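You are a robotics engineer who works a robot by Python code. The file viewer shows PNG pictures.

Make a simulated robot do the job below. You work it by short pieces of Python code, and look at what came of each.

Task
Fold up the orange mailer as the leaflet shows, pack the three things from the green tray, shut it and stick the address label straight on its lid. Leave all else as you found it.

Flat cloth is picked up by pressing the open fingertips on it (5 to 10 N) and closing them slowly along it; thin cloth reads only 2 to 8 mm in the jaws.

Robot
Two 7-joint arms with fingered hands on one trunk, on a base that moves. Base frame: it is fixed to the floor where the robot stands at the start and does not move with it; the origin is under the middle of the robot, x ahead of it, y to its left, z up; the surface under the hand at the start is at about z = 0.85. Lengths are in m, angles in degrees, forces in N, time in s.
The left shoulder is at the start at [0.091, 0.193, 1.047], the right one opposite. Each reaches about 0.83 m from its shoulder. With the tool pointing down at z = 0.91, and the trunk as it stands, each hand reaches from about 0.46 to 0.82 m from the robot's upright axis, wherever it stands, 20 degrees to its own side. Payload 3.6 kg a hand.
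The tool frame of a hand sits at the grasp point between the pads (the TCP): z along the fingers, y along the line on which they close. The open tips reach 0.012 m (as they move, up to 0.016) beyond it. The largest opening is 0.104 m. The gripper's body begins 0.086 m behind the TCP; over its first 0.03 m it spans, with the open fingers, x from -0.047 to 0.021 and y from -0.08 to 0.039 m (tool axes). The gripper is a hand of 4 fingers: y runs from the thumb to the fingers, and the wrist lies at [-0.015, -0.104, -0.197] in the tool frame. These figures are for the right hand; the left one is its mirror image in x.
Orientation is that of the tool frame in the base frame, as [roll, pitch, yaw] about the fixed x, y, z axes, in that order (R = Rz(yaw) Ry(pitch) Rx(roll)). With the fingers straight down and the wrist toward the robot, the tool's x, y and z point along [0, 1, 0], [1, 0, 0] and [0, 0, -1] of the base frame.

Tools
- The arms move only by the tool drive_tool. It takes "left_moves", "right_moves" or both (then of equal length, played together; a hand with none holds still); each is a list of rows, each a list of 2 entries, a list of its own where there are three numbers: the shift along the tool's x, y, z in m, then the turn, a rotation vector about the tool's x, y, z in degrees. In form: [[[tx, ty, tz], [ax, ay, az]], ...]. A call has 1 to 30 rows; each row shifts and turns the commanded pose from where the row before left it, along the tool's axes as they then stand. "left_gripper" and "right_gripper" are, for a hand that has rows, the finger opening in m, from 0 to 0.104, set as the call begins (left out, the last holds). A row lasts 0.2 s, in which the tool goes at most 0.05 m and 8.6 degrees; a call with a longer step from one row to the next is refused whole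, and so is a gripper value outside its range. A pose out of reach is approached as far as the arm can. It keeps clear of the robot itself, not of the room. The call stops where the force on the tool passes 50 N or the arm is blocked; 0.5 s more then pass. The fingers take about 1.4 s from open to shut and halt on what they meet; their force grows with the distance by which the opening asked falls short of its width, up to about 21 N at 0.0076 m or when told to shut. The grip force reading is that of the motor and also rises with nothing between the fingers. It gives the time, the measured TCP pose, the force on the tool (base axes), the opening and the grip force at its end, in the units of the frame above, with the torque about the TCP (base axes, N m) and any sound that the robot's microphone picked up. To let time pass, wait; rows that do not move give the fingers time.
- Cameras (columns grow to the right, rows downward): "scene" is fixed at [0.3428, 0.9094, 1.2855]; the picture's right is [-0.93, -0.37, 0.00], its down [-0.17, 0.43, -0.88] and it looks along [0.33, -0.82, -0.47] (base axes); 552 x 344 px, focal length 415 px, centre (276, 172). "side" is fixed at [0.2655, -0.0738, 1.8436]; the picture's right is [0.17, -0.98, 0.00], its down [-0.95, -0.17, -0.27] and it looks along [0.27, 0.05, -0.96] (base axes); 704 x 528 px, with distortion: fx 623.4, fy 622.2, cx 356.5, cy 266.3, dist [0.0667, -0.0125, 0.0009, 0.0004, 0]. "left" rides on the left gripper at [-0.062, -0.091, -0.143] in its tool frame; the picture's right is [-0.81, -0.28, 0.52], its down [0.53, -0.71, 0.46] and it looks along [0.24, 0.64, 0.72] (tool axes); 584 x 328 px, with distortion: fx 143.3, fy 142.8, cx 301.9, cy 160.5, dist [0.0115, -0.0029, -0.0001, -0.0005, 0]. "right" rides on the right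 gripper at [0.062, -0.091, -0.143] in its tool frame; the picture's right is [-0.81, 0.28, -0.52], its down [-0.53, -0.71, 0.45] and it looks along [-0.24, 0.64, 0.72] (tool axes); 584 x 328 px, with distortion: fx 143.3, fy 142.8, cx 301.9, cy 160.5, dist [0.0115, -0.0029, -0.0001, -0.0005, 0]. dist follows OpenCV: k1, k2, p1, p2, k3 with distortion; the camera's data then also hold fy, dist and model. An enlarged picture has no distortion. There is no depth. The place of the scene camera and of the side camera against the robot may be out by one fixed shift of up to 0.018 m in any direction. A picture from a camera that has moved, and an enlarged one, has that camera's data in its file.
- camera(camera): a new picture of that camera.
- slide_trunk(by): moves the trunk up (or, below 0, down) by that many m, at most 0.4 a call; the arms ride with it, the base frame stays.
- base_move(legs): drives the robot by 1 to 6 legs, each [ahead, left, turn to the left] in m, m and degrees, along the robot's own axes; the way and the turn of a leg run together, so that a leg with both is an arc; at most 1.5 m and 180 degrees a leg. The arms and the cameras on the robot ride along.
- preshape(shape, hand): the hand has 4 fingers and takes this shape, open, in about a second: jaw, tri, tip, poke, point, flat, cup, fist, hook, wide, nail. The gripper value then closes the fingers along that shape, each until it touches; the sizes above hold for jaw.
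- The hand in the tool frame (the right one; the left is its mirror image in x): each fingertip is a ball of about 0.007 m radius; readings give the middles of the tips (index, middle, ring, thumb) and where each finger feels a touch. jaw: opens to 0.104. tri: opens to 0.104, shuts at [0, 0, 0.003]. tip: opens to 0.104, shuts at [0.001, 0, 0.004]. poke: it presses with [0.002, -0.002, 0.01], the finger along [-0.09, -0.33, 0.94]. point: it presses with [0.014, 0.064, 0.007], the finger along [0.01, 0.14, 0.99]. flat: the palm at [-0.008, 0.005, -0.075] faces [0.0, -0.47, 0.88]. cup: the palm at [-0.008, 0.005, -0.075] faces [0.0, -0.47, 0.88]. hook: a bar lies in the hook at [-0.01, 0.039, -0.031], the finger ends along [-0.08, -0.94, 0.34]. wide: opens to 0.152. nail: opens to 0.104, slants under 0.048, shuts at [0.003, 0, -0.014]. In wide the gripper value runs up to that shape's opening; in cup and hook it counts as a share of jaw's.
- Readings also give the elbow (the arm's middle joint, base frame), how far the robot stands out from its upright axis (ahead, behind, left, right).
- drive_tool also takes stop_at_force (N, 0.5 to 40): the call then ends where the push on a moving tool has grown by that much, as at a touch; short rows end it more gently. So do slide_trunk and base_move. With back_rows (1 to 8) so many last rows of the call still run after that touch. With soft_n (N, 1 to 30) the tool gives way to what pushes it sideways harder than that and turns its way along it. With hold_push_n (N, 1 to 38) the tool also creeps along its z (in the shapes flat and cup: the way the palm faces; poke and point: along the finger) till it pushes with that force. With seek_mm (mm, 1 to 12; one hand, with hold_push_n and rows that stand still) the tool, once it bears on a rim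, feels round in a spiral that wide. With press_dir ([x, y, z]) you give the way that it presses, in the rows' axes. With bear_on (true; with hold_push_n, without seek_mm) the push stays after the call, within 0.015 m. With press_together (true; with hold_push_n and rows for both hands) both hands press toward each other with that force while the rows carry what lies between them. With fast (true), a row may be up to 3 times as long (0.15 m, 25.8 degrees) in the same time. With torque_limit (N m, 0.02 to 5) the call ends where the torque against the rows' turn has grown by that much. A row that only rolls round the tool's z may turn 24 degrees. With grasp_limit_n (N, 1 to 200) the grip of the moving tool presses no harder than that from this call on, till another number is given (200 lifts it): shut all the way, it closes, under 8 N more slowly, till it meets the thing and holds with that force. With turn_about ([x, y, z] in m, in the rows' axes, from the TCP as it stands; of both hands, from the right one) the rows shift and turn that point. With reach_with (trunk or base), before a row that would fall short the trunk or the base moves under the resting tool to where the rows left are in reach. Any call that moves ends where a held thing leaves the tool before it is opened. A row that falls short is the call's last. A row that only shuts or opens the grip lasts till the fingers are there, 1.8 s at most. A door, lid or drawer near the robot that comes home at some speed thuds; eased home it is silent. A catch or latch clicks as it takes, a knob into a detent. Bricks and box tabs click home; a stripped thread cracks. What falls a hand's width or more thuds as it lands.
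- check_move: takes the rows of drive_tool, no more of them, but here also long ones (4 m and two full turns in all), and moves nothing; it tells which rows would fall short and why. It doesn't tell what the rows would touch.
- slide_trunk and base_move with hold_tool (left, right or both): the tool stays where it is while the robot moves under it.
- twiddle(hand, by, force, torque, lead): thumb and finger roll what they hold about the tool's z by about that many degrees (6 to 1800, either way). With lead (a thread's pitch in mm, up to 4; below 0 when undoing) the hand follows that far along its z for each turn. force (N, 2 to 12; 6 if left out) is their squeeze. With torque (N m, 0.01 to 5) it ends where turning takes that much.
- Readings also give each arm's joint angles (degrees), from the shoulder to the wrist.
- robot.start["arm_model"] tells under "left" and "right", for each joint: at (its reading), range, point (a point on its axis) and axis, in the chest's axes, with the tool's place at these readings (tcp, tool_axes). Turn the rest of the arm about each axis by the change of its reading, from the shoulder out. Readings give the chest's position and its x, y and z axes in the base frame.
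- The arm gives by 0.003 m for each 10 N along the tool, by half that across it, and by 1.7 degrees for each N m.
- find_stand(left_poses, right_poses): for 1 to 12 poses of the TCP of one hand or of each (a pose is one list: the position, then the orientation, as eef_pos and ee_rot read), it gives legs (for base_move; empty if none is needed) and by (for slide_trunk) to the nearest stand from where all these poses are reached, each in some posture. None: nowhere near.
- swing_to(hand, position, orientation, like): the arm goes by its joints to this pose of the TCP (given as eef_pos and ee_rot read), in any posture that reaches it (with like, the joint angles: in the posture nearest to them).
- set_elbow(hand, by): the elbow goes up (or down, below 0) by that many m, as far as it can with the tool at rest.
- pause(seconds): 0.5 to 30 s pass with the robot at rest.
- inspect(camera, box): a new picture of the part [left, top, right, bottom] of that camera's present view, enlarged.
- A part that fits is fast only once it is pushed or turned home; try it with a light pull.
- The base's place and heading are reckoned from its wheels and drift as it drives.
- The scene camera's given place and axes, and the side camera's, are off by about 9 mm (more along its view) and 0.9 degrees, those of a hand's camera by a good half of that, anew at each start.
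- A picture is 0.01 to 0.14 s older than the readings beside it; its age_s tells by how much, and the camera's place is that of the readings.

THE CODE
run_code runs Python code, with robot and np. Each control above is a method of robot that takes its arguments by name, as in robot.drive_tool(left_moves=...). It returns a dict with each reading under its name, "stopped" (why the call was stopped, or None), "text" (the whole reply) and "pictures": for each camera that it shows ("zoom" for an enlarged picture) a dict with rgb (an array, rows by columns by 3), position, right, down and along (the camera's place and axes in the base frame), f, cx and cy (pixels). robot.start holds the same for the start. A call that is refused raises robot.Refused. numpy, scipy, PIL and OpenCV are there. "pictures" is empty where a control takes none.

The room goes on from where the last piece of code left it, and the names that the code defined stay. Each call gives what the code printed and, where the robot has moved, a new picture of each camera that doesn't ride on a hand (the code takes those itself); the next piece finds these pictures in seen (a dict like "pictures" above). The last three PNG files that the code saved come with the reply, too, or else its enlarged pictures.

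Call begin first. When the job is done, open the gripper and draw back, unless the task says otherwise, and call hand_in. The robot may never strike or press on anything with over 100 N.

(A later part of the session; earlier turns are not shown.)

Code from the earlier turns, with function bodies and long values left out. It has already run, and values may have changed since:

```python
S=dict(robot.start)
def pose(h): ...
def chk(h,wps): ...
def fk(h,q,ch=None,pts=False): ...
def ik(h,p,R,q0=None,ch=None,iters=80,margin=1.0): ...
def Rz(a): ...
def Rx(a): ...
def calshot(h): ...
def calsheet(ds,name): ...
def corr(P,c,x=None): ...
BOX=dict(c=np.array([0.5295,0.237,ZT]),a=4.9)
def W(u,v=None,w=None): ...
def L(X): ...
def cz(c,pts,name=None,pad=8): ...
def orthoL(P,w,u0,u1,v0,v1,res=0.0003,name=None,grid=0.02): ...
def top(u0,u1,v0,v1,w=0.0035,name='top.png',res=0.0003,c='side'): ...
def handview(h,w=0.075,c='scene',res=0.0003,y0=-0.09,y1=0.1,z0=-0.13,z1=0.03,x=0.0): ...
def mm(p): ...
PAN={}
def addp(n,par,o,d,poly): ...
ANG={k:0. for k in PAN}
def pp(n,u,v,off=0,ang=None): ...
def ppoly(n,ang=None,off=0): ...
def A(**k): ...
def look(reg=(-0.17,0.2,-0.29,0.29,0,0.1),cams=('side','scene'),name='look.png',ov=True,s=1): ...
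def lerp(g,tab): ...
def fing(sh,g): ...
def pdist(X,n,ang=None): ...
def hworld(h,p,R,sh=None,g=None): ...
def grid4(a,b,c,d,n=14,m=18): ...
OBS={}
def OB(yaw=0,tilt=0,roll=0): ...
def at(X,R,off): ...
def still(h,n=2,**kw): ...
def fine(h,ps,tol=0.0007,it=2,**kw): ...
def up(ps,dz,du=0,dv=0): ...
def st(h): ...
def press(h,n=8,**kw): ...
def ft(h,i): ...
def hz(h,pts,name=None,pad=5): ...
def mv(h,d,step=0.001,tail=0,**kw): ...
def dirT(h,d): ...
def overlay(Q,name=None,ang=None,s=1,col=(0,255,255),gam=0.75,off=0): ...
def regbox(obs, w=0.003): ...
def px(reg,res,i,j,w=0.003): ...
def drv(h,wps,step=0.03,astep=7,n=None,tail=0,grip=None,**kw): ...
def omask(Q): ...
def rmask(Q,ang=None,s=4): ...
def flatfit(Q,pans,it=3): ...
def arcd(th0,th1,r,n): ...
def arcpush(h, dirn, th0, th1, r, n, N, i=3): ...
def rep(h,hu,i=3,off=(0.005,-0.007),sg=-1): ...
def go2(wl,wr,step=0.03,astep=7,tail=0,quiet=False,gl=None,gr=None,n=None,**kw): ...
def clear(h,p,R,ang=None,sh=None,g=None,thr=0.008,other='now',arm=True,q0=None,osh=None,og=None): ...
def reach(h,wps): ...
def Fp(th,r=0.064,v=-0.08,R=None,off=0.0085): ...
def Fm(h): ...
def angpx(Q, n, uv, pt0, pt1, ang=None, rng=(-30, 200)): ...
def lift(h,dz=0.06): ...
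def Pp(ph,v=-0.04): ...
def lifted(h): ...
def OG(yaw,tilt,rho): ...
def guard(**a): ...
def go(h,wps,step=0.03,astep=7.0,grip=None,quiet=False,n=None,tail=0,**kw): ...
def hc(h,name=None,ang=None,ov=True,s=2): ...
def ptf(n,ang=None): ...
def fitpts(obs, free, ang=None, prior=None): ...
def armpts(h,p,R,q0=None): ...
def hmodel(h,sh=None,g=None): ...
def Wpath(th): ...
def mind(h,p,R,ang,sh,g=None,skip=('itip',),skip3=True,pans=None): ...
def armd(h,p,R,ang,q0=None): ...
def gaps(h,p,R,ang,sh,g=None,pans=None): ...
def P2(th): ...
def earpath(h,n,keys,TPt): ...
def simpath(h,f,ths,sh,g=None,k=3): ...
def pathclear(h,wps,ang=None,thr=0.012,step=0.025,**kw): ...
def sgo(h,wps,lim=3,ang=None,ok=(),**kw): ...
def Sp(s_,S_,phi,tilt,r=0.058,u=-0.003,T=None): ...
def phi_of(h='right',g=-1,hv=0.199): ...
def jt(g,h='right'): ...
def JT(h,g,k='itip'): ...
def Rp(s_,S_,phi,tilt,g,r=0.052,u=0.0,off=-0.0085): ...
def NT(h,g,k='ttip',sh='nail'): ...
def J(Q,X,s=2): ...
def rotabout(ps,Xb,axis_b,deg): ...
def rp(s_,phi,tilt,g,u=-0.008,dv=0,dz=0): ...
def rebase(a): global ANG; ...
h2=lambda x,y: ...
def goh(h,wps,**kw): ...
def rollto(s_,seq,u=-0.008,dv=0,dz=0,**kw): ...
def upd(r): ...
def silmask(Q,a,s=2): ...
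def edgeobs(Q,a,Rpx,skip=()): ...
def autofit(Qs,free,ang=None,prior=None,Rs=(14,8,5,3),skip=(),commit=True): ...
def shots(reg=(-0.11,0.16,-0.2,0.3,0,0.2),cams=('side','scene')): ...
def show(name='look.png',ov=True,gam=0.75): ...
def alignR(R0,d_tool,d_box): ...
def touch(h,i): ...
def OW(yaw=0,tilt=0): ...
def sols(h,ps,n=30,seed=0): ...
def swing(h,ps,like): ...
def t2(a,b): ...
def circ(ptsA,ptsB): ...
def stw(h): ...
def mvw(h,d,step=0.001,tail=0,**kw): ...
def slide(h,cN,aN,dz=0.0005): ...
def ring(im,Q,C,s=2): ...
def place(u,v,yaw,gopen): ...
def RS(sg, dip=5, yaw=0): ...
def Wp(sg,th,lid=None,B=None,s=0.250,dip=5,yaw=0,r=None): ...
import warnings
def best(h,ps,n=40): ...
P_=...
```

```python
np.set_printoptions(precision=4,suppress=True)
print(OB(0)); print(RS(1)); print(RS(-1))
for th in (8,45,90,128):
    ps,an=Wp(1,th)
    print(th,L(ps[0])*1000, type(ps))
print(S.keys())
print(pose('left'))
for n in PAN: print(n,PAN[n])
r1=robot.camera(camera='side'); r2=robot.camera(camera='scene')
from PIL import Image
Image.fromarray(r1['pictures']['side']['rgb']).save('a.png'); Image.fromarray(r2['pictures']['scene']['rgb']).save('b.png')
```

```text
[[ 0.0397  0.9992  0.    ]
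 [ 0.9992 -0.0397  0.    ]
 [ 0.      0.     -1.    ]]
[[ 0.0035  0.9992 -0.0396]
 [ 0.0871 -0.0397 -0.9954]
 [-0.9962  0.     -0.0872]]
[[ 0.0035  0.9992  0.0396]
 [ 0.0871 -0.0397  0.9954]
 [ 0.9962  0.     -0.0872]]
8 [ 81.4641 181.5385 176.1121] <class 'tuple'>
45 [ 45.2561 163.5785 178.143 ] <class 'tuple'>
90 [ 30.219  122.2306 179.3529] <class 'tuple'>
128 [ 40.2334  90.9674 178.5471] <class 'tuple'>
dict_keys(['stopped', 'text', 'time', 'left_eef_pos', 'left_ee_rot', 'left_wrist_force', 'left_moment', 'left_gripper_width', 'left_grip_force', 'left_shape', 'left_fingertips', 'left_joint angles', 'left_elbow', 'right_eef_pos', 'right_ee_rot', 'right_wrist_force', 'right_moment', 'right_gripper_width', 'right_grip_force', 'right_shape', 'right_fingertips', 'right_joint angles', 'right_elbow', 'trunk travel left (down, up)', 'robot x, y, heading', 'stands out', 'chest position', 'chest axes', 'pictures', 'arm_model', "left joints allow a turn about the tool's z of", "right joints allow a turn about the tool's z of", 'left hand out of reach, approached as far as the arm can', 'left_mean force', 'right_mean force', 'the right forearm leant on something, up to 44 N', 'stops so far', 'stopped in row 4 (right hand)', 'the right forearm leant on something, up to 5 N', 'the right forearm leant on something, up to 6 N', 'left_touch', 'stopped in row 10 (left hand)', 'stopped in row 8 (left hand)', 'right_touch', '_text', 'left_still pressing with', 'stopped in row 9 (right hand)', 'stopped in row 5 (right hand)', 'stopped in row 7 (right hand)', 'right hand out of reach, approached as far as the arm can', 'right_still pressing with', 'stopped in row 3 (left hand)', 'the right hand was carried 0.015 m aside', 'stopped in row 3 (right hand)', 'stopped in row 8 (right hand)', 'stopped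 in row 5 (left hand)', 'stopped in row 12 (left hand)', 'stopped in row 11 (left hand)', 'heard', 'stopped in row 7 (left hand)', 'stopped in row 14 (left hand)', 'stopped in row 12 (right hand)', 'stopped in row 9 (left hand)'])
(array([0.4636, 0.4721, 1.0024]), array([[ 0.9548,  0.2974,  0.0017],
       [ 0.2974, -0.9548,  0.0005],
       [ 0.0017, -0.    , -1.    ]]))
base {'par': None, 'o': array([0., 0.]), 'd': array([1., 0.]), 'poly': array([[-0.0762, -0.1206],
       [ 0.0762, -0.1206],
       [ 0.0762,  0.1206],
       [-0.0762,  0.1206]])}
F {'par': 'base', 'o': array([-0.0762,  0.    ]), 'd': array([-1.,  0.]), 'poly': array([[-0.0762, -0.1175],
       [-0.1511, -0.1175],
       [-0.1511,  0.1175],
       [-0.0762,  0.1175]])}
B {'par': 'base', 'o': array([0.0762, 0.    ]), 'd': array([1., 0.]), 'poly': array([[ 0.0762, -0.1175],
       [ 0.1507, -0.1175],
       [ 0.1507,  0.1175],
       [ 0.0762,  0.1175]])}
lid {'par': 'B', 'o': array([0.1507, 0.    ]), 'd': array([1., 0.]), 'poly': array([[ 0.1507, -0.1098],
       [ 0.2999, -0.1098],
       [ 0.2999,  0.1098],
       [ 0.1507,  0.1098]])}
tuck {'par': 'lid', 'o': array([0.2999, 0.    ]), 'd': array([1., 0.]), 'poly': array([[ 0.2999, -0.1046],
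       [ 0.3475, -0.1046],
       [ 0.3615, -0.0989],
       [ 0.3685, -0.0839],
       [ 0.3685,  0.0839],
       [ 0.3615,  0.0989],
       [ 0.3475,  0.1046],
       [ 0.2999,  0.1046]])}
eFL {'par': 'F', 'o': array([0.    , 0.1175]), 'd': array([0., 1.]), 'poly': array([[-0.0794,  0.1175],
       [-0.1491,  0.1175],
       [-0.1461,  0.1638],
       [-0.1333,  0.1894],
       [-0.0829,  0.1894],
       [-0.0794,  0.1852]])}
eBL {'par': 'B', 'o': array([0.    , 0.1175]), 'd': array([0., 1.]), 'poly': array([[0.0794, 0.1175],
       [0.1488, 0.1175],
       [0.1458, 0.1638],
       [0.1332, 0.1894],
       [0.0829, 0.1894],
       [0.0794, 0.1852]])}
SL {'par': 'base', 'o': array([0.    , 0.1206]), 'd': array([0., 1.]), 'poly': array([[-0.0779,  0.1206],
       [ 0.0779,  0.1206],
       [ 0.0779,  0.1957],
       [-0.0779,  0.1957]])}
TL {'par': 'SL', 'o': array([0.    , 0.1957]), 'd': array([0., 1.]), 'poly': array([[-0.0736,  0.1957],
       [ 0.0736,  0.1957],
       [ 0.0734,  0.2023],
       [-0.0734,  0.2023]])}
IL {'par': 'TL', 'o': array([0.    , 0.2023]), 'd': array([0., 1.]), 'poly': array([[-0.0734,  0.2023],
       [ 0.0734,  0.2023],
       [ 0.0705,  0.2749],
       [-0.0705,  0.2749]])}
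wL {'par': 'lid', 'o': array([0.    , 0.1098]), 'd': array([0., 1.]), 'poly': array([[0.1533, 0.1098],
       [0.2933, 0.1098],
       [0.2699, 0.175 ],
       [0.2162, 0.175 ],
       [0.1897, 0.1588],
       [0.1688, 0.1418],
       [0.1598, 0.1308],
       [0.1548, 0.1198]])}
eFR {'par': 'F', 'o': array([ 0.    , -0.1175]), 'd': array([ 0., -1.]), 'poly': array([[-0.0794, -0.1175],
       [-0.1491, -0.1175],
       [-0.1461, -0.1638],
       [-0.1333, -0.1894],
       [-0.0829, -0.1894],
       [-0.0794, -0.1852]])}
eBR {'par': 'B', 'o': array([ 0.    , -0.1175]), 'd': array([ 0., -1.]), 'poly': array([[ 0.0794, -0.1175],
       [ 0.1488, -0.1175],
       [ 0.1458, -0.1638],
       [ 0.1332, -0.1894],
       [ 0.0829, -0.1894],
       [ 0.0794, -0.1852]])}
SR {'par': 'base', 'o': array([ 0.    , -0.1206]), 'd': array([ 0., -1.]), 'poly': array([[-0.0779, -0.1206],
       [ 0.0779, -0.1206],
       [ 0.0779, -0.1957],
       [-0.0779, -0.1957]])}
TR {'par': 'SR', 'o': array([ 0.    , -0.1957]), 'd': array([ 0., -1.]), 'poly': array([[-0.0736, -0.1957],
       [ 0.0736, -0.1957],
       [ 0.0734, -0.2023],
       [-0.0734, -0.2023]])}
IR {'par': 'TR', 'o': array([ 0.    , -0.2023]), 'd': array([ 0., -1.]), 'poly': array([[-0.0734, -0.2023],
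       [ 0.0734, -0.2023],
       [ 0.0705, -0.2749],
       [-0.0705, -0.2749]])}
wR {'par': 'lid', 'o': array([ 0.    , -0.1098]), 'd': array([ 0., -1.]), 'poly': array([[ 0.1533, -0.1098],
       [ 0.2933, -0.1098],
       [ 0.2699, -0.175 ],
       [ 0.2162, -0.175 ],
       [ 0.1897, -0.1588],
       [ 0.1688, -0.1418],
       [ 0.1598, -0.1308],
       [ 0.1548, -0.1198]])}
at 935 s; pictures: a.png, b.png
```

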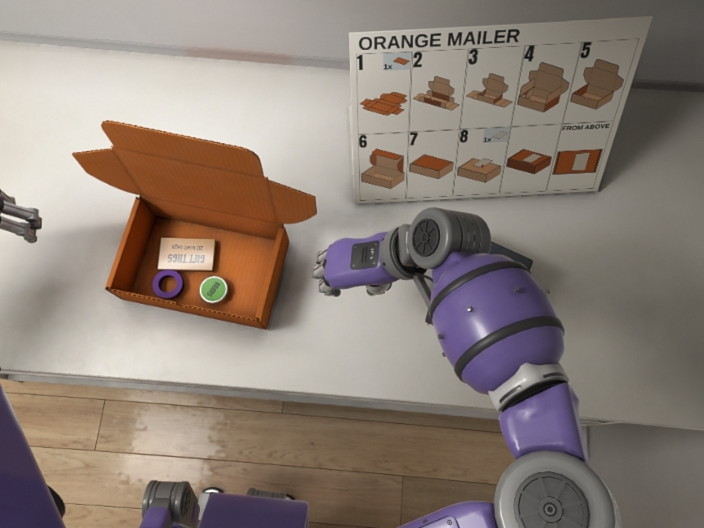

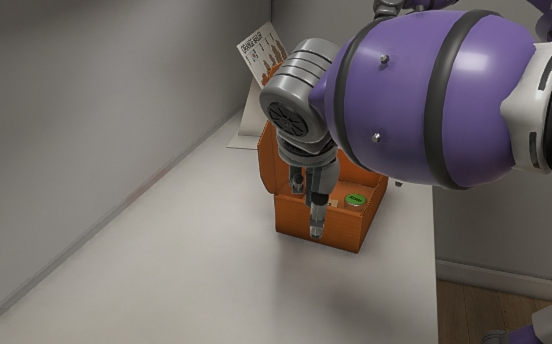

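```python
def jpath(h,q0,q1,n=12,pr=True):
    q0=np.array(q0,float);q1=np.array(q1,float);worst={}
    for t in np.linspace(0,1,n+1):
        q=q0+(q1-q0)*t;p,R,P,_=fk(h,q,None,True)
        U,_,Vt=np.linalg.svd(R);R=U@Vt
        c=clear(h,p,R,q0=q,thr=0.03)
        if pr: print('%.2f'%t,np.round(L(p)*1000),'el',np.round(P[3],2),'wr',np.round(P[5],2),c)
HL=(W(0.005,0.045,0.027),OB(-25));HR=(W(0.010,-0.056,0.015),OB(72))
print('HL',best('left',HL));print('HR',best('right',HR))
for th in (0,90,128):
    print('R',th,best('right',Wp(-1,th)[0]))
for th in (8,90,128):
    print('L',th,best('left',Wp(1,th)[0]))
print(S['left_joint angles'],S['right_joint angles'],S['chest position'],S['trunk travel left (down, up)'])
print(OBS.keys())
```

```text
HL {'A-': (4, [-59, 143, 65, 113, 48, -46, 65], [0.31, 0.57, 1.18]), 'B-': (31, [95, 41, -82, 113, 46, -62, 46], [0.28, 0.58, 1.08]), 'B+': (19, [131, 32, -128, 113, -134, 38, -104], [0.32, 0.55, 1.23]), 'C-': (1, [45, -22, 0, 113, -3, -99, -32], [0.18, 0.28, 0.91]), 'A+': (1, [-51, 146, 56, 113, -133, 41, -107], [0.31, 0.56, 1.22])}
HR {'A-': (8, [-58, 139, 62, 103, 92, -28, -6], [0.35, -0.17, 1.19]), 'B-': (41, [99, 45, -87, 103, 80, -47, -9], [0.33, -0.18, 1.1]), 'B+': (15, [53, 6, -12, 103, -139, 100, 142], [0.25, -0.02, 0.91]), 'C-': (5, [52, -11, 3, 103, 24, -110, -54], [0.23, 0.07, 0.91]), 'A+': (1, [-47, 146, 45, 103, -75, 16, 169], [0.36, -0.14, 1.23]), 'C+': (1, [52, -16, 8, 103, -163, 112, 120], [0.23, 0.09, 0.92])}
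R 0 {'A+': (41, [107, 71, -106, 97, 40, 27, 126], [0.23, -0.28, 1.15]), 'A-': (24, [121, 69, -123, 97, -129, -30, -62], [0.24, -0.27, 1.17]), 'B+': (19, [43, 44, -6, 97, -70, 41, -153], [0.19, -0.21, 0.97]), 'C+': (23, [46, 16, 19, 97, -97, 71, -149], [0.21, -0.09, 0.91]), 'C-': (47, [42, 33, 4, 97, 98, -52, 31], [0.19, -0.17, 0.94]), 'B-': (20, [52, 61, -32, 97, 144, -25, 6], [0.2, -0.26, 1.04])}
R 90 {'A+': (28, [110, 73, -111, 116, 76, 20, 86], [0.22, -0.28, 1.15]), 'A-': (28, [47, 65, -35, 116, 131, -9, 19], [0.18, -0.27, 1.05]), 'B+': (28, [39, 58, -22, 116, -72, 17, -143], [0.17, -0.25, 1.01]), 'C+': (28, [35, 13, 14, 116, -103, 65, -140], [0.16, -0.07, 0.88]), 'C-': (28, [36, 10, 16, 116, 76, -68, 40], [0.16, -0.06, 0.88])}
R 128 {'A+': (29, [104, 68, -103, 115, 89, 17, 73], [0.24, -0.27, 1.14]), 'A-': (29, [61, 63, -51, 115, 128, -3, 24], [0.21, -0.26, 1.06]), 'B+': (29, [40, 45, -18, 115, -93, 26, -129], [0.18, -0.21, 0.96]), 'C+': (29, [38, 8, 11, 115, -109, 65, -139], [0.17, -0.04, 0.88]), 'C-': (29, [37, 12, 9, 115, 73, -62, 42], [0.17, -0.06, 0.88]), 'B-': (29, [36, 28, -3, 115, 79, -45, 47], [0.17, -0.14, 0.91])}
L 8 {'B+': (21, [103, 58, -97, 77, 14, 42, 151], [0.22, 0.65, 1.13]), 'B-': (21, [120, 55, -125, 77, -143, -46, -43], [0.24, 0.64, 1.17]), 'A+': (13, [-47, 134, 30, 77, 60, 56, 126], [0.27, 0.61, 1.22]), 'C+': (13, [60, 15, 16, 77, -94, 82, -159], [0.24, 0.49, 0.94]), 'C-': (38, [59, 19, 11, 77, 91, -77, 21], [0.23, 0.5, 0.95]), 'A-': (15, [-49, 132, 34, 77, -125, -54, -52], [0.26, 0.62, 1.21])}
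L 90 {'B+': (19, [48, 38, -12, 99, -71, 49, -153], [0.16, 0.58, 0.96]), 'B-': (45, [48, 39, -13, 99, 110, -48, 27], [0.16, 0.58, 0.96]), 'A+': (35, [105, 64, -101, 99, 26, 28, 137], [0.19, 0.66, 1.14]), 'C+': (23, [47, 18, 7, 99, -90, 70, -149], [0.18, 0.49, 0.91]), 'C-': (42, [47, 19, 7, 99, 90, -69, 31], [0.17, 0.5, 0.91]), 'A-': (20, [114, 63, -113, 99, -144, -30, -51], [0.2, 0.66, 1.16])}
L 128 {'A+': (14, [-43, 133, 32, 99, 73, 44, 105], [0.26, 0.62, 1.23]), 'B-': (45, [52, 39, -21, 99, 109, -42, 29], [0.17, 0.58, 0.97]), 'B+': (40, [109, 60, -107, 99, 37, 25, 128], [0.22, 0.65, 1.15]), 'C+': (24, [48, 11, 8, 99, -97, 72, -148], [0.19, 0.46, 0.9]), 'C-': (33, [48, 10, 9, 99, 82, -73, 32], [0.19, 0.45, 0.9]), 'A-': (9, [-57, 124, 54, 99, -124, -32, -65], [0.23, 0.64, 1.18])}
[-33.5, 114.7, 55.2, 98.2, 132.6, -58.4, -60.0] [-16.2, 120.0, 33.1, 99.9, -32.5, 61.5, 99.6] [0.0525, 0.1907, 1.1881] [-0.412, 0.124]
dict_keys(['leaflet', 'disp', 'tray'])
at 935 s; pictures: none, as the robot has not moved
```

```python
PL1=(W(-0.03,0.36,0.26),OB(-70))
print(best('left',PL1))
qa=ik('left',*PL1)[0];print(np.round(qa))
for like in ([95,50,-82,90,60,-62,0],[110,55,-100,80,60,-62,0]):
    qb,e,_=ik('left',*PL1,like);print(np.round(qb),e)
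jpath('left',qa,qb)
```

```text
{'A+': (25, [-15, 122, 38, 71, -29, 80, 102], [0.18, 0.65, 1.3]), 'B-': (1, [98, 53, -25, 71, 96, -114, -56], [0.23, 0.64, 1.14]), 'B+': (9, [106, 60, -44, 71, -73, 106, 122], [0.21, 0.66, 1.16]), 'C+': (7, [150, 1, 115, 71, 76, 108, 44], [0.32, 0.44, 1.34]), 'C-': (3, [146, -1, 108, 71, -98, -112, -137], [0.33, 0.43, 1.32]), 'A-': (28, [-33, 116, 70, 71, 134, -87, -69], [0.18, 0.66, 1.25])}
[-27. 117.  59.  71. 139. -85. -71.]
[117.  64. -64.  71. 116. -99. -61.] 6.278051224326281e-05
[129.  65. -82.  71. 123. -94. -63.] 8.19038551849316e-05
0.00 [-30. 360. 260.] el [0.18 0.66 1.26] wr [0.46 0.69 1.31] 
0.08 [-58. 411. 277.] el [0.14 0.67 1.27] wr [0.42 0.73 1.33] 
0.17 [-89. 452. 282.] el [0.11 0.68 1.27] wr [0.38 0.77 1.33] 
0.25 [-117.  480.  277.] el [0.08 0.69 1.26] wr [0.34 0.8  1.32] 
0.33 [-138.  496.  262.] el [0.06 0.69 1.24] wr [0.32 0.82 1.3 ] 
0.42 [-147.  500.  242.] el [0.06 0.7  1.21] wr [0.3  0.83 1.28] 
0.50 [-144.  492.  222.] el [0.06 0.7  1.19] wr [0.31 0.84 1.25] 
0.58 [-131.  475.  207.] el [0.07 0.7  1.17] wr [0.32 0.83 1.23] 
0.67 [-111.  452.  199.] el [0.09 0.69 1.16] wr [0.35 0.81 1.22] 
0.75 [-88. 425. 201.] el [0.12 0.69 1.16] wr [0.38 0.79 1.22] 
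0.83 [-65. 399. 213.] el [0.15 0.68 1.17] wr [0.42 0.76 1.24] 
0.92 [-45. 376. 232.] el [0.17 0.68 1.19] wr [0.44 0.72 1.27] 
1.00 [-30. 360. 260.] el [0.19 0.67 1.21] wr [0.46 0.69 1.31]
at 935 s; pictures: none, as the robot has not moved
```

```python
sgo('left',[PL1],grip=0.02,grasp_limit_n=200)
upd(robot.preshape(shape='jaw',hand='left'))
PL2=(W(-0.03,0.34,0.22),OB(-60))
qb,e,_=ik('left',*PL2,[120,55,-85,75,110,-90,-50]);print(np.round(qb),e)
jpath('left',S['left_joint angles'],qb,n=8)
```

```text
path left {}
left t937 tcp [-28.4 360.8 255.5] idx [-31.7, 341.4, 251.4] mid [-14.3, 348.1, 251.4] th [-33.9, 377.8, 252.5] F [-0.3 -0.1 -0.1] w 0.0192 touch None elb [0.1786, 0.6597, 1.2621]  
[120.  71. -78.  84. 119. -82. -51.] 5.478797136325656e-06
0.00 [-28. 360. 255.] el [0.18 0.66 1.26] wr [0.46 0.69 1.3 ] 
0.12 [-67. 425. 273.] el [0.13 0.67 1.27] wr [0.41 0.74 1.33] 
0.25 [-105.  469.  269.] el [0.09 0.68 1.26] wr [0.36 0.78 1.32] 
0.38 [-130.  488.  248.] el [0.06 0.69 1.24] wr [0.32 0.8  1.29] 
0.50 [-134.  482.  219.] el [0.05 0.7  1.2 ] wr [0.32 0.81 1.26] 
0.62 [-117.  456.  196.] el [0.07 0.7  1.18] wr [0.34 0.8  1.23] 
0.75 [-87. 418. 188.] el [0.1  0.69 1.16] wr [0.37 0.76 1.22] 
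0.88 [-56. 375. 197.] el [0.13 0.69 1.17] wr [0.41 0.72 1.23] 
1.00 [-30. 340. 220.] el [0.16 0.68 1.19] wr [0.44 0.66 1.27]
at 937 s; pictures: scene, side
```

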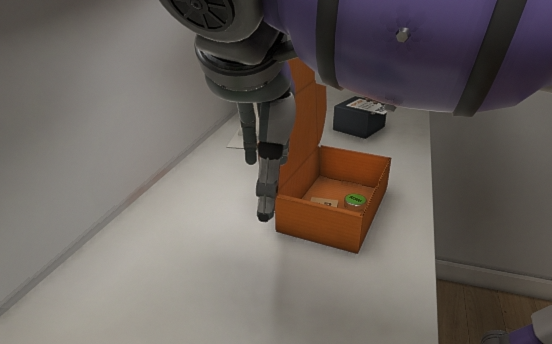

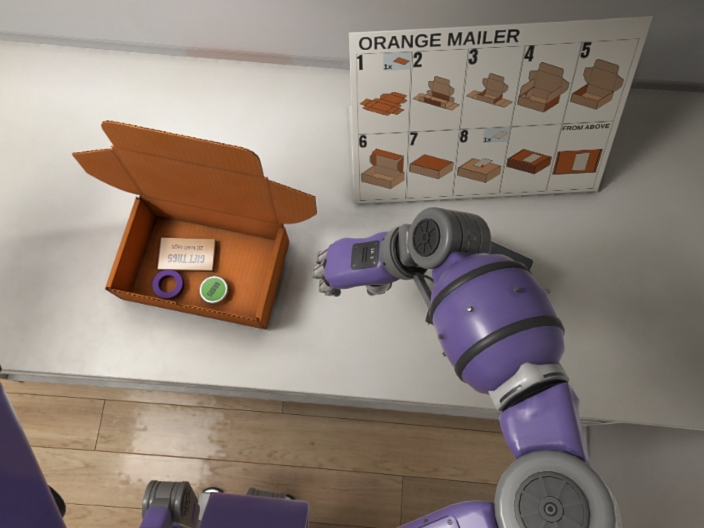

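```python
PL1=(W(-0.04,0.25,0.21),OB(-60))
sgo('left',[PL1])
PL2=(W(-0.04,0.24,0.20),OB(-50))
qb,e,_=ik('left',*PL2,[110,60,-80,90,100,-80,-30]);print(np.round(qb),e)
jpath('left',S['left_joint angles'],qb,n=8)
```

```text
path left {}
left t939 tcp [-41.9 250.8 211.6] idx [-19.1, 199.3, 208.1] mid [-2.7, 204.6, 207.1] th [-72.6, 302.1, 210.0] F [-0.2  0.1 -0.2] w 0.1029 touch None elb [0.1593, 0.6699, 1.2593]  
[113.  71. -72. 108. 106. -69. -21.] 9.44167588711053e-06
0.00 [-39. 250. 211.] el [0.16 0.67 1.26] wr [0.43 0.57 1.26] 
0.12 [-58. 308. 221.] el [0.12 0.68 1.26] wr [0.4  0.62 1.27] 
0.25 [-77. 346. 221.] el [0.08 0.69 1.25] wr [0.37 0.65 1.27] 
0.38 [-91. 363. 211.] el [0.06 0.69 1.22] wr [0.35 0.67 1.26] 
0.50 [-93. 359. 197.] el [0.06 0.7  1.2 ] wr [0.34 0.68 1.24] 
0.62 [-85. 337. 186.] el [0.07 0.7  1.17] wr [0.35 0.66 1.22] 
0.75 [-69. 305. 183.] el [0.1  0.69 1.16] wr [0.37 0.64 1.22] 
0.88 [-53. 269. 188.] el [0.13 0.69 1.16] wr [0.4  0.6  1.23] 
1.00 [-40. 240. 200.] el [0.16 0.68 1.18] wr [0.41 0.55 1.25]
at 939 s; pictures: scene, side
```

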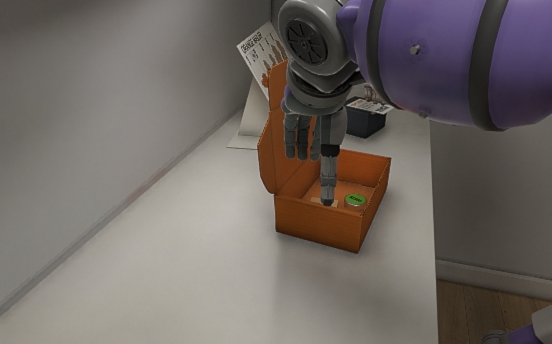

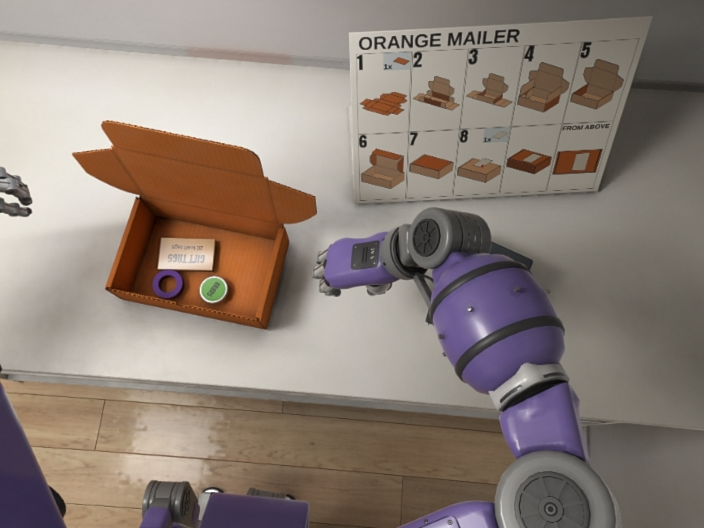

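```python
still('left',2,left_gripper=0.02)
try:
    r=swing('left',PL2,qb)
    print(r['text'][:400])
except Exception as e: print('ERR',e)
PR1=(W(-0.05,-0.25,0.22),OB(85))
qa=ik('right',*PR1)[0];print(np.round(qa))
PR2=(W(-0.05,-0.25,0.21),OB(75))
qb2,e,_=ik('right',*PR2,[110,60,-80,90,100,-80,-30]);print(np.round(qb2),e)
print(best('right',PR2))
qb3,e,_=ik('right',*PR2,[110,60,-80,90,-70,70,120]);print(np.round(qb3),e)
jpath('right',qa,qb3,n=8)
```

```text
left t945 tcp [-39.1 239.5 199.6] idx [-32.7, 222.8, 196.0] mid [-19.5, 233.0, 194.8] th [-51.2, 253.6, 196.1] F [-0.8 -0.7 -0.8] w 0.0183 touch None elb [0.1609, 0.6793, 1.1716]  
[108.2, 70.6, -66.5, 107.6, 104.1, -70.2, -20.2]
time: 945.2
left_eef_pos: [0.4661, 0.462, 1.0496]
left_ee_rot: [180.0, 0.0, 37.9]
left_wrist_force: [-0.8, -0.7, -0.8]
left_moment: [-0.02, -0.01, 0.01]
left_gripper_width: 0.0183
left_grip_force: 0.0
left_shape: jaw
left_fingertips: [[-0.0059, 0.0169, 0.0036], [0.0108, 0.0176, 0.0048], [0.0274, 0.0184, 0.0005], [-0.0001, -0.0186, 0.0035]]
left_joint angles: [108.2, 70.6, -66.5, 107.6, 104.1, -70.
[  2. 114.  27. 111. -38.  60. 122.]
[113.  79. -70. 116. 115. -73. -32.] 3.6199703941613306e-06
{'A+': (28, [9, 114, 18, 116, -42, 52, 131], [0.17, -0.28, 1.3]), 'A-': (28, [115, 79, -73, 116, 116, -72, -32], [0.19, -0.29, 1.18]), 'C+': (1, [161, -22, 123, 116, 78, 94, 33], [0.31, 0.11, 1.37]), 'B-': (20, [69, 61, -12, 116, 101, -95, -24], [0.23, -0.26, 1.08]), 'C-': (1, [160, -22, 123, 116, -102, -94, -147], [0.31, 0.11, 1.37]), 'B+': (16, [69, 62, -13, 116, -78, 94, 156], [0.23, -0.26, 1.08])}
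[118.  79. -75. 116. -64.  72. 148.] 4.583175679596905e-06
0.00 [ -50. -250.  220.] el [ 0.19 -0.27  1.29] wr [ 0.44 -0.13  1.27] 
0.12 [ -54. -288.  225.] el [ 0.15 -0.29  1.28] wr [ 0.42 -0.17  1.27] 
0.25 [ -60. -313.  224.] el [ 0.13 -0.3   1.26] wr [ 0.4  -0.2   1.27] 
0.38 [ -64. -323.  218.] el [ 0.12 -0.31  1.24] wr [ 0.39 -0.21  1.26] 
0.50 [ -66. -320.  211.] el [ 0.12 -0.31  1.21] wr [ 0.39 -0.21  1.25] 
0.62 [ -64. -307.  205.] el [ 0.13 -0.31  1.19] wr [ 0.39 -0.21  1.24] 
0.75 [ -60. -287.  203.] el [ 0.14 -0.31  1.18] wr [ 0.4  -0.19  1.24] 
0.88 [ -55. -267.  204.] el [ 0.17 -0.3   1.18] wr [ 0.41 -0.16  1.24] 
1.00 [ -50. -250.  210.] el [ 0.19 -0.29  1.19] wr [ 0.42 -0.13  1.26]
at 945 s; pictures: scene, side
```

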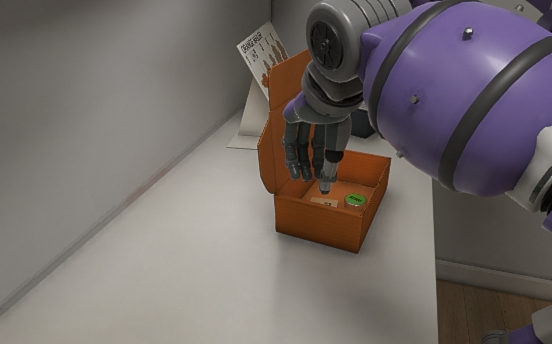

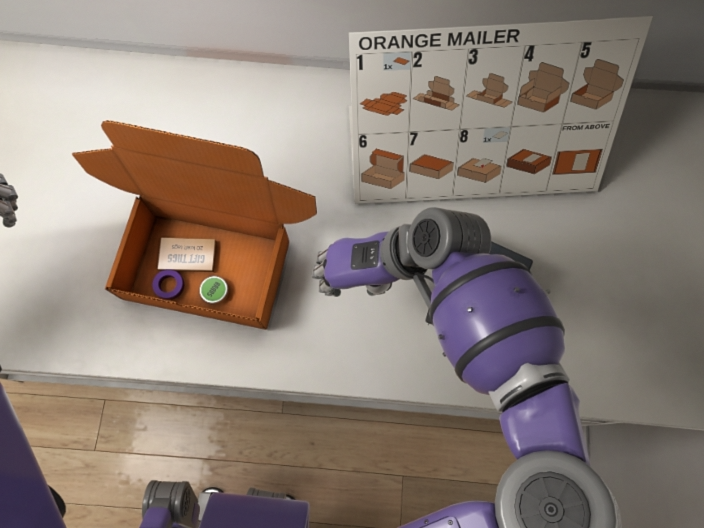

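```python
for p1,p2 in [((0.36,-0.15,1.12),(0.38,-0.15,1.12)),((0.30,-0.25,1.10),(0.36,-0.25,1.10)),((0.25,-0.35,1.10),(0.32,-0.35,1.10))]:
    PR1=(np.array(p1),OB(85));PR2=(np.array(p2),OB(60))
    qa,e1,_=ik('right',*PR1);qb2,e,_=ik('right',*PR2,[110,60,-80,90,100,-80,-30]);print(np.round(qa),e1,np.round(qb2),e)
    jpath('right',qa,qb2,n=8)
```

```text
[ 30.  81.  32. 108. -55. 104. 132.] 0.00013056513197503216 [120.  99. -66. 113. 122. -84. -33.] 2.1423553682600092e-05
0.00 [-121. -376.  270.] el [ 0.13 -0.31  1.15] wr [ 0.36 -0.26  1.32] 
0.12 [ -93. -280.  351.] el [ 0.14 -0.31  1.16] wr [ 0.37 -0.24  1.32] 
0.25 [ -67. -235.  460.] el [ 0.14 -0.31  1.17] wr [ 0.37 -0.23  1.33] 
0.38 [ -19. -252.  550.] el [ 0.14 -0.31  1.18] wr [ 0.37 -0.22  1.34] 
0.50 [  44. -309.  574.] el [ 0.13 -0.31  1.19] wr [ 0.37 -0.22  1.34] 
0.62 [  89. -370.  520.] el [ 0.12 -0.31  1.2 ] wr [ 0.36 -0.22  1.34] 
0.75 [  82. -401.  418.] el [ 0.11 -0.31  1.2 ] wr [ 0.35 -0.23  1.34] 
0.88 [  11. -396.  320.] el [ 0.1  -0.31  1.2 ] wr [ 0.34 -0.24  1.33] 
1.00 [-101. -375.  270.] el [ 0.09 -0.31  1.19] wr [ 0.34 -0.25  1.32] 
[-25.  74.  86.  99. -54. 114. 114.] 7.690014503404004e-06 [117. 105. -68.  99. 125. -90. -53.] 2.7129607470670474e-06
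0.00 [-177. -479.  250.] el [ 0.06 -0.31  1.14] wr [ 0.3  -0.36  1.3 ] 
0.12 [ -89. -371.  327.] el [ 0.09 -0.31  1.14] wr [ 0.34 -0.33  1.29] 
0.25 [ -29. -321.  448.] el [ 0.12 -0.31  1.15] wr [ 0.37 -0.31  1.3 ] 
0.38 [  32. -341.  542.] el [ 0.13 -0.31  1.17] wr [ 0.38 -0.28  1.31] 
0.50 [  95. -406.  562.] el [ 0.13 -0.31  1.19] wr [ 0.39 -0.27  1.32] 
0.62 [ 126. -478.  502.] el [ 0.12 -0.31  1.21] wr [ 0.38 -0.28  1.33] 
0.75 [  93. -522.  396.] el [ 0.1  -0.31  1.22] wr [ 0.36 -0.29  1.33] 
0.88 [   2. -517.  298.] el [ 0.07 -0.31  1.21] wr [ 0.34 -0.32  1.32] 
1.00 [-117. -476.  250.] el [ 0.05 -0.31  1.19] wr [ 0.32 -0.35  1.3 ] 
[-65.  67. 112.  84. -52. 114.  88.] 0.015084204671451643 [ 116.  107.  -66.   79.  124. -102.  -70.] 2.7405745524011143e-05
0.00 [-222. -574.  242.] el [ 0.01 -0.3   1.19] wr [ 0.24 -0.45  1.29] 
0.12 [ -74. -505.  283.] el [ 0.04 -0.31  1.16] wr [ 0.29 -0.44  1.24] 
0.25 [  33. -492.  388.] el [ 0.08 -0.31  1.14] wr [ 0.34 -0.42  1.22] 
0.38 [ 105. -538.  465.] el [ 0.12 -0.31  1.15] wr [ 0.38 -0.39  1.24] 
0.50 [ 144. -603.  474.] el [ 0.13 -0.31  1.17] wr [ 0.4  -0.37  1.27] 
0.62 [ 135. -655.  425.] el [ 0.13 -0.31  1.2 ] wr [ 0.4  -0.37  1.3 ] 
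0.75 [  68. -671.  348.] el [ 0.11 -0.31  1.22] wr [ 0.37 -0.38  1.33] 
0.88 [ -38. -640.  281.] el [ 0.08 -0.31  1.22] wr [ 0.32 -0.41  1.33] 
1.00 [-153. -578.  250.] el [ 0.04 -0.31  1.19] wr [ 0.28 -0.45  1.3 ]
at 945 s; pictures: none, as the robot has not moved
```

```python
print('HL',clear('left',*HL,g=0.02,other=None))
qL=ik('left',*HL)[0];print(np.round(qL))
for th in (0,20,45,90,110,128):
    ps,an=Wp(-1,th)
    print(th,np.round(ik('right',*ps)[0]),clear('right',*ps,ang=an,sh='jaw',g=0.0,other=HL,osh='jaw',og=0.02))
PS=up(Wp(-1,0)[0],0.03,du=-0.06,dv=-0.05)
qa,e1,_=ik('right',*PS);print(np.round(qa),e1)
pathclear('right',[PS])
for like in ([107,71,-106,97,40,27,126],[52,61,-32,97,144,-25,6]):
    qb2,e,_=ik('right',*PS,like);print(np.round(qb2),e)
    jpath('right',qa,qb2,n=8)
```

```text
HL 
[ 94.  41. -82. 113.  46. -63.  46.]
0 [-58. 112.  55.  97.  53.  31. 117.] wR:itip -1
20 [-57. 108.  55. 103.  54.  29. 113.] wR:itip -1
45 [-59. 106.  57. 110.  60.  25. 105.] wR:itip -1
90 [-65. 108.  63. 116.  78.  21.  85.] wR:itip -1
110 [-65. 111.  63. 116.  87.  22.  77.] wR:itip -0
128 [-65. 114.  63. 115.  91.  22.  73.] wR:itip -0
[-36.  96.  38. 108.  35.  30. 131.] 3.803769268324984e-05
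path right {}
[ 114.   86. -110.  108.   28.   28.  137.] 1.4436719970371616e-05
0.00 [  30. -232.  205.] el [ 0.16 -0.3   1.18] wr [ 0.4  -0.21  1.06] 
0.12 [  31. -249.  207.] el [ 0.15 -0.31  1.19] wr [ 0.4  -0.22  1.06] 
0.25 [  30. -261.  207.] el [ 0.14 -0.31  1.18] wr [ 0.39 -0.23  1.06] 
0.38 [  30. -268.  207.] el [ 0.13 -0.31  1.18] wr [ 0.39 -0.23  1.06] 
0.50 [  29. -269.  205.] el [ 0.13 -0.31  1.17] wr [ 0.39 -0.23  1.06] 
0.62 [  29. -263.  204.] el [ 0.13 -0.31  1.17] wr [ 0.39 -0.23  1.05] 
0.75 [  30. -253.  204.] el [ 0.14 -0.31  1.16] wr [ 0.39 -0.22  1.05] 
0.88 [  30. -242.  204.] el [ 0.15 -0.31  1.16] wr [ 0.4  -0.21  1.05] 
1.00 [  30. -232.  205.] el [ 0.16 -0.3   1.17] wr [ 0.4  -0.21  1.06] 
[ 25.  74.  -7. 108. 160. -27.  -3.] 0.00013480932967127905
0.00 [  30. -232.  205.] el [ 0.16 -0.3   1.18] wr [ 0.4  -0.21  1.06] 
0.12 [  65. -271.  212.] el [ 0.15 -0.31  1.18] wr [ 0.4  -0.22  1.06] 
0.25 [  86. -308.  206.] el [ 0.14 -0.31  1.17] wr [ 0.39 -0.23  1.07] 
0.38 [  95. -333.  191.] el [ 0.13 -0.31  1.16] wr [ 0.39 -0.23  1.07] 
0.50 [  94. -340.  173.] el [ 0.12 -0.31  1.15] wr [ 0.39 -0.23  1.07] 
0.62 [  84. -329.  160.] el [ 0.12 -0.31  1.13] wr [ 0.39 -0.23  1.06] 
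0.75 [  69. -302.  158.] el [ 0.12 -0.31  1.12] wr [ 0.39 -0.23  1.06] 
0.88 [  51. -267.  173.] el [ 0.12 -0.3   1.1 ] wr [ 0.4  -0.22  1.06] 
1.00 [  31. -232.  205.] el [ 0.13 -0.3   1.09] wr [ 0.4  -0.21  1.06]
at 945 s; pictures: none, as the robot has not moved
```

```python
sgo('right',[PS],grip=0.0)
print(S['right_joint angles'])
qb2,e,_=ik('right',*PS,[40,45,-5,108,110,-45,25]);print(np.round(qb2),e)
jpath('right',S['right_joint angles'],qb2,n=8)
```

```text
path right {}
right t949 tcp [  31.6 -231.   204.4] idx [35.3, -226.8, 208.2] mid [32.5, -229.2, 192.6] th [29.8, -230.2, 202.1] F [-0.9 -0.4 -0.7] w 0.0003 touch None elb [0.1647, -0.3034, 1.1856]  
[-33.9, 96.8, 35.4, 107.9, 36.9, 30.2, 129.3]
[ 26.  51.  10. 108. 117. -43.  28.] 3.3490678433614588e-06
0.00 [  33. -232.  205.] el [ 0.16 -0.3   1.18] wr [ 0.41 -0.21  1.06] 
0.12 [  67. -284.  215.] el [ 0.14 -0.31  1.17] wr [ 0.4  -0.23  1.07] 
0.25 [  87. -331.  215.] el [ 0.12 -0.31  1.15] wr [ 0.39 -0.24  1.07] 
0.38 [  94. -365.  204.] el [ 0.1  -0.31  1.13] wr [ 0.38 -0.25  1.07] 
0.50 [  93. -376.  187.] el [ 0.09 -0.3   1.1 ] wr [ 0.37 -0.25  1.07] 
0.62 [  86. -364.  172.] el [ 0.09 -0.29  1.07] wr [ 0.37 -0.25  1.06] 
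0.75 [  75. -331.  167.] el [ 0.09 -0.28  1.04] wr [ 0.38 -0.24  1.06] 
0.88 [  57. -283.  178.] el [ 0.11 -0.26  1.01] wr [ 0.39 -0.23  1.06] 
1.00 [  30. -232.  205.] el [ 0.13 -0.24  0.99] wr [ 0.4  -0.21  1.06]
at 949 s; pictures: scene, side
```

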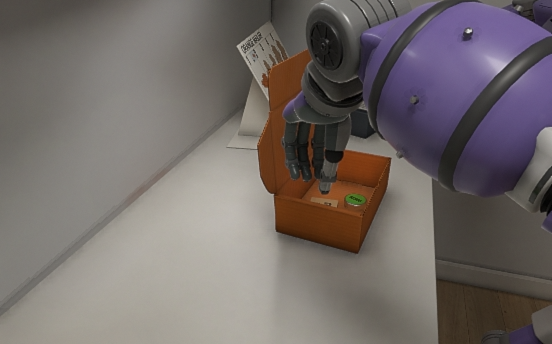

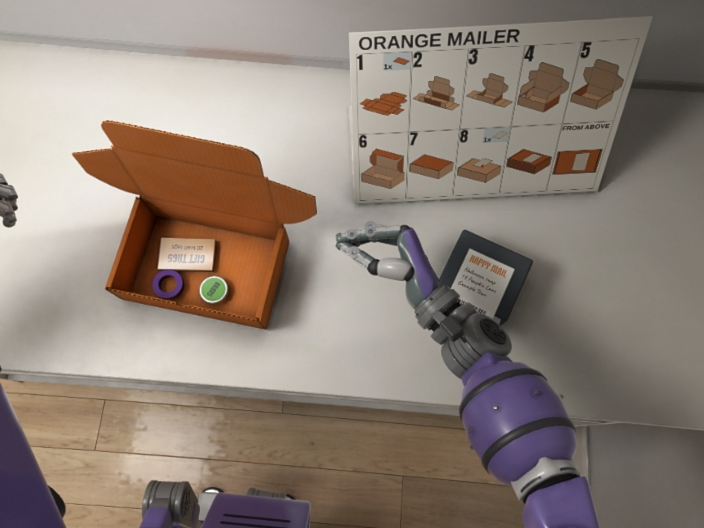

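```python
try:
    r=swing('right',PS,[30,55,3,108,122,-40,24])
except Exception as e: print('ERR',e)
Qs=shots((-0.1,0.13,-0.2,0.2,0,0.3))
a=autofit(Qs,['du','dv','yaw','F','B','lid','tuck','wL','wR'],commit=False)
overlay(Qs[0],'a.png',ang=a);overlay(Qs[1],'b.png',ang=a,s=1.5)
Q=hc('right','c.png',ang=a)
```

```text
right t952 tcp [  31.4 -232.3  206.7] idx [35.1, -228.1, 210.5] mid [32.2, -230.5, 194.9] th [29.6, -231.5, 204.4] F [ 0.1  0.5 -0.8] w 0.0003 touch None elb [0.1261, -0.2782, 1.0341]  
[24.4, 62.6, 2.4, 107.8, 134.6, -33.7, 17.1]
fit {'du': 0.0, 'dv': -0.0001, 'yaw': 0.0, 'F': 89.4, 'B': 85.4, 'lid': 0.0, 'tuck': 0.8, 'wL': 8.1, 'wR': 0.7} n 334 med 0.34
at 952 s; pictures: scene, side, a.png, b.png, c.png
```

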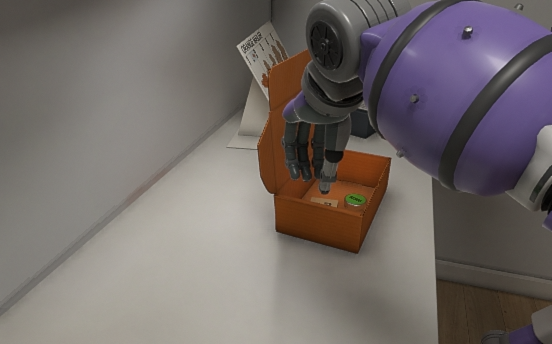

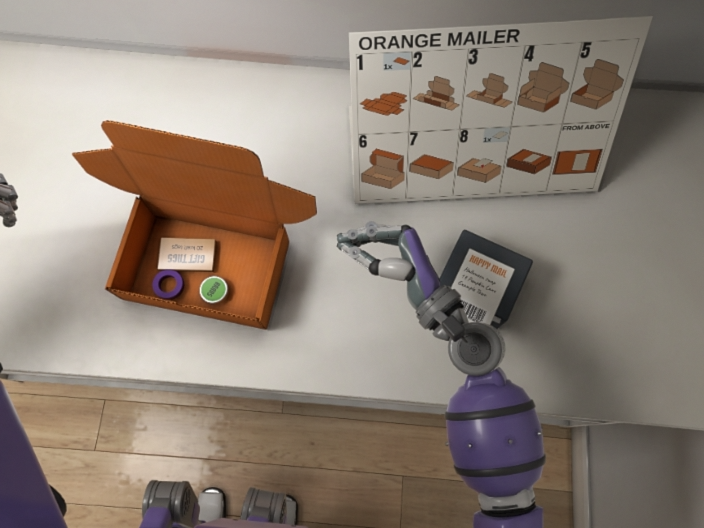

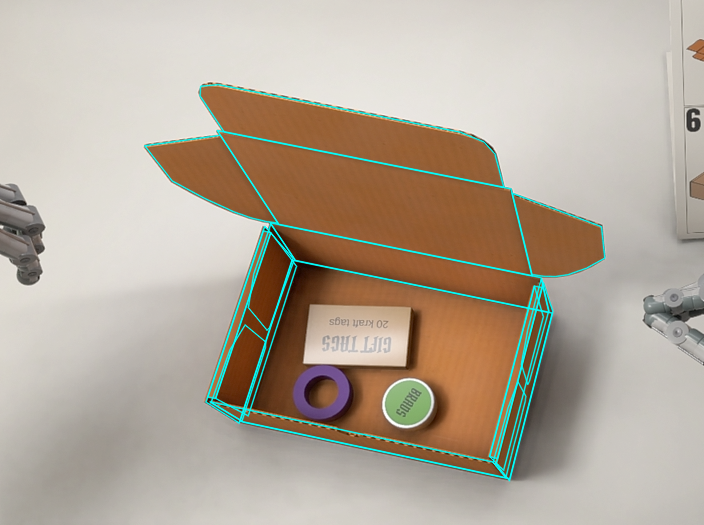

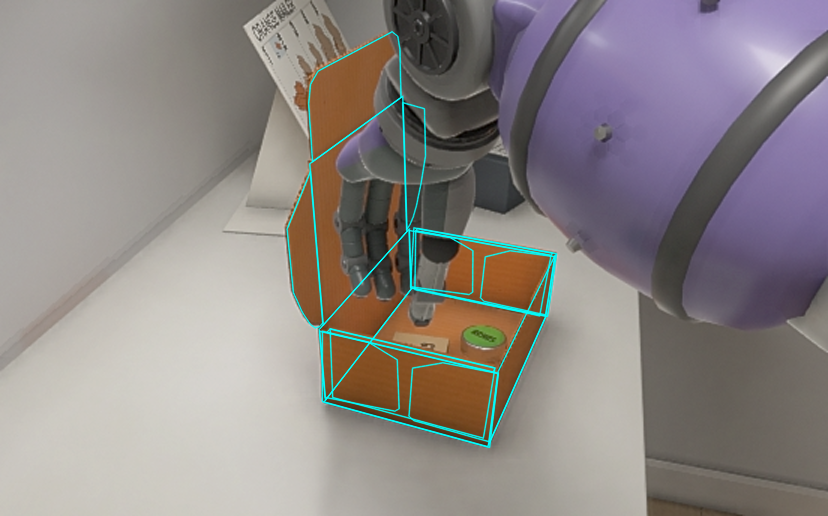

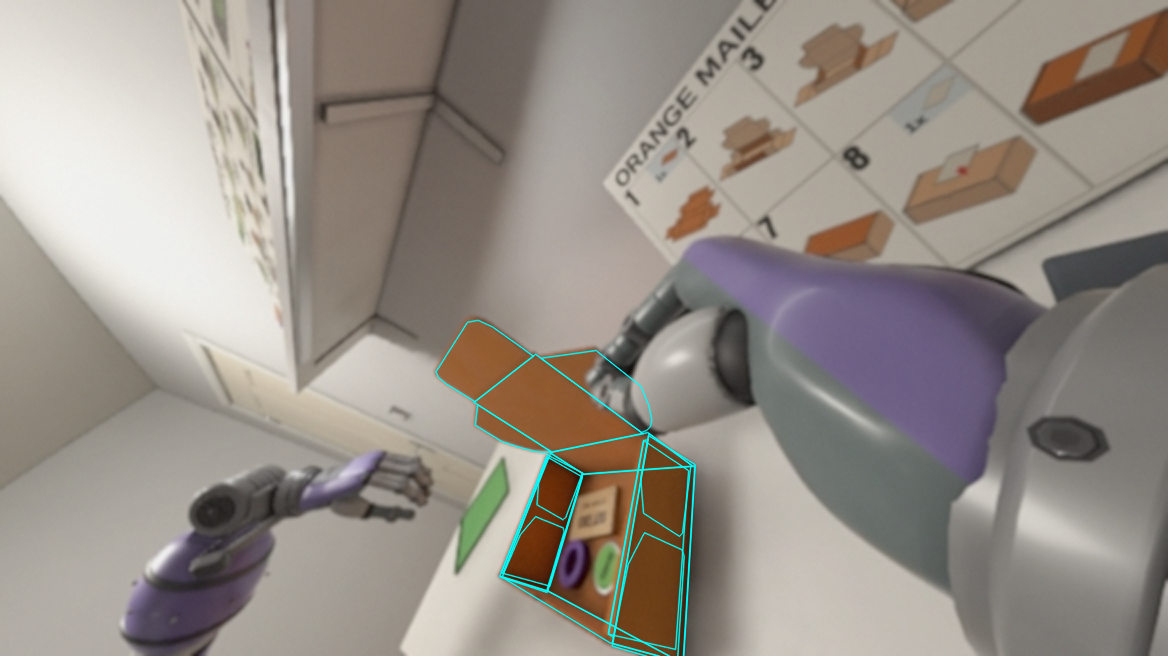

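```python
rebase(a)
sgo('left',[up(HL,0.15,du=-0.02,dv=0.03),up(HL,0.05),up(HL,0.008)])
fine('left',up(HL,0.008))
r=mv('left',[0,0,-0.016],step=0.002,stop_at_force=4)
r=press('left',25)
print(r['text'][-600:])
```

```text
{'c': array([0.4957, 0.2211, 0.85  ]), 'a': -2.229421601768936} {'base': 0.0, 'F': 89.4, 'B': 85.4, 'lid': 0.0, 'tuck': 0.8, 'eFL': 90.0, 'eBL': 90.0, 'SL': 90.0, 'TL': 90.0, 'IL': 90.0, 'wL': 8.1, 'eFR': 90.0, 'eBR': 90.0, 'SR': 90.0, 'TR': 90.0, 'IR': 90.0, 'wR': 0.7, 'pitch': 0.0}
path left {}
left t955 tcp [ 1.8 44.7 34.4] idx [14.6, 32.2, 30.8] mid [22.3, 47.0, 29.6] th [-15.1, 52.4, 30.9] F [0.1 0.3 0.8] w 0.0183 touch None elb [0.2804, 0.5872, 1.0977]  
left t958 tcp [ 5.1 44.9 27. ] idx [18.0, 32.4, 23.4] mid [25.7, 47.2, 22.2] th [-11.7, 52.7, 23.5] F [0.5 0.4 0.4] w 0.0193 touch [[-0.0104, 0.0178, 0.0121], None, None, None] elb [0.2825, 0.5826, 1.0956] stopped in row 7 (left hand): the force on the tool changed by as much as was asked; the c 
left t959 tcp [ 5.4 44.  25.4] idx [18.2, 31.5, 21.9] mid [25.9, 46.3, 20.6] th [-11.7, 52.4, 22.7] F [-2.5  1.1 23.6] w 0.0216 touch [[-0.0087, 0.0173, 0.012], [0.0073, 0.0153, 0.0121], None, [0.0005, -0.0213, 0.0111]] elb [0.2851, 0.5793, 1.0908]  
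t_grip_force: 20.5
right_shape: jaw
right_fingertips: [[0.0042, 0.0037, 0.0038], [-0.0116, 0.0009, 0.0028], [-0.0283, 0.0034, 0.0004], [-0.0022, -0.0018, 0.001]]
right_joint angles: [24.3, 62.0, 2.6, 107.7, 134.5, -33.9, 16.6]
right_elbow: [0.1248, -0.2736, 1.033]
left joints allow a turn about the tool's z of: [190.0, -140.0]
trunk travel left (down, up): [-0.411, 0.125]
robot x, y, heading: [0.0003, 0.1884, 4.3]
stands out: [0.57, 0.26, 0.436, 0.54]
chest position: [0.0493, 0.1911, 1.1875]
chest axes: [[0.887, 0.0648, -0.4572], [-0.0728, 0.9973, 0.0], [0.456, 0.0333, 0.8893]]
stops so far: 1
at 959 s; pictures: scene, side
```

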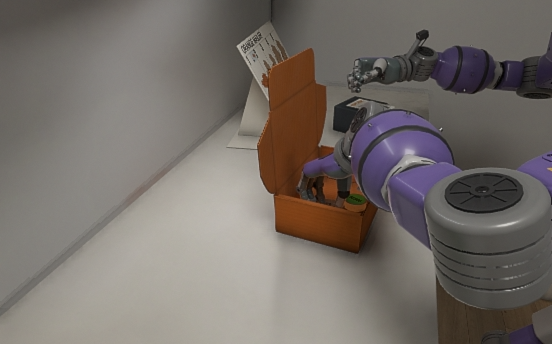

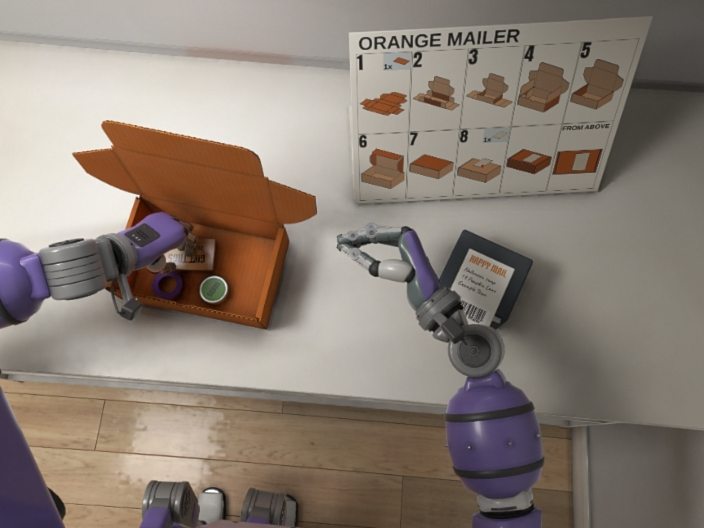

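```python
still('right',4,right_gripper=0.002)
print(S['right_fingertips'],S['right_grip_force'])
P0w=Wp(-1,0.7)[0]
sgo('right',[up(P0w,0,dv=-0.03),up(P0w,0,dv=-0.008)],ok=('wR',))
fine('right',up(P0w,0,dv=-0.008));st('right')
print(S['right_fingertips'],S['right_joint angles'],S['left_wrist_force'])
Q=cz('side',[W(u,v,w) for u in (0.03,0.13) for v in (-0.23,-0.09) for w in (0.13,0.22)],'a.png')
print(pp('wR',0.25,-0.175))
```

```text
[[0.0067, 0.0019, 0.0036], [-0.0113, 0.0024, 0.003], [-0.0283, 0.0034, 0.0004], [-0.0008, 0.001, 0.0002]] 20.9
path right {'wR:itip': 5.0}
right t967 tcp [  88.4 -191.6  176. ] idx [90.3, -187.5, 182.4] mid [90.8, -189.6, 164.5] th [89.4, -191.5, 175.2] F [ 0.  -0.2  0.2] w 0.0003 touch None elb [0.185, -0.2385, 1.001]  
right t968 tcp [  90.1 -192.7  176.7] idx [92.0, -188.5, 183.1] mid [92.4, -190.6, 165.2] th [91.0, -192.5, 175.9] F [-0.3  0.2 -0.7] w 0.0003 touch None elb [0.1871, -0.2341, 1.0045]  
[[0.0067, 0.0019, 0.0036], [-0.0113, 0.0024, 0.003], [-0.0283, 0.0034, 0.0004], [-0.0008, 0.001, 0.0002]] [45.3, 53.0, -16.0, 96.0, 125.2, -34.3, 18.6] [-1.9, 1.2, 22.8]
[ 0.0893 -0.175   0.1748]
at 968 s; pictures: scene, side, a.png
```

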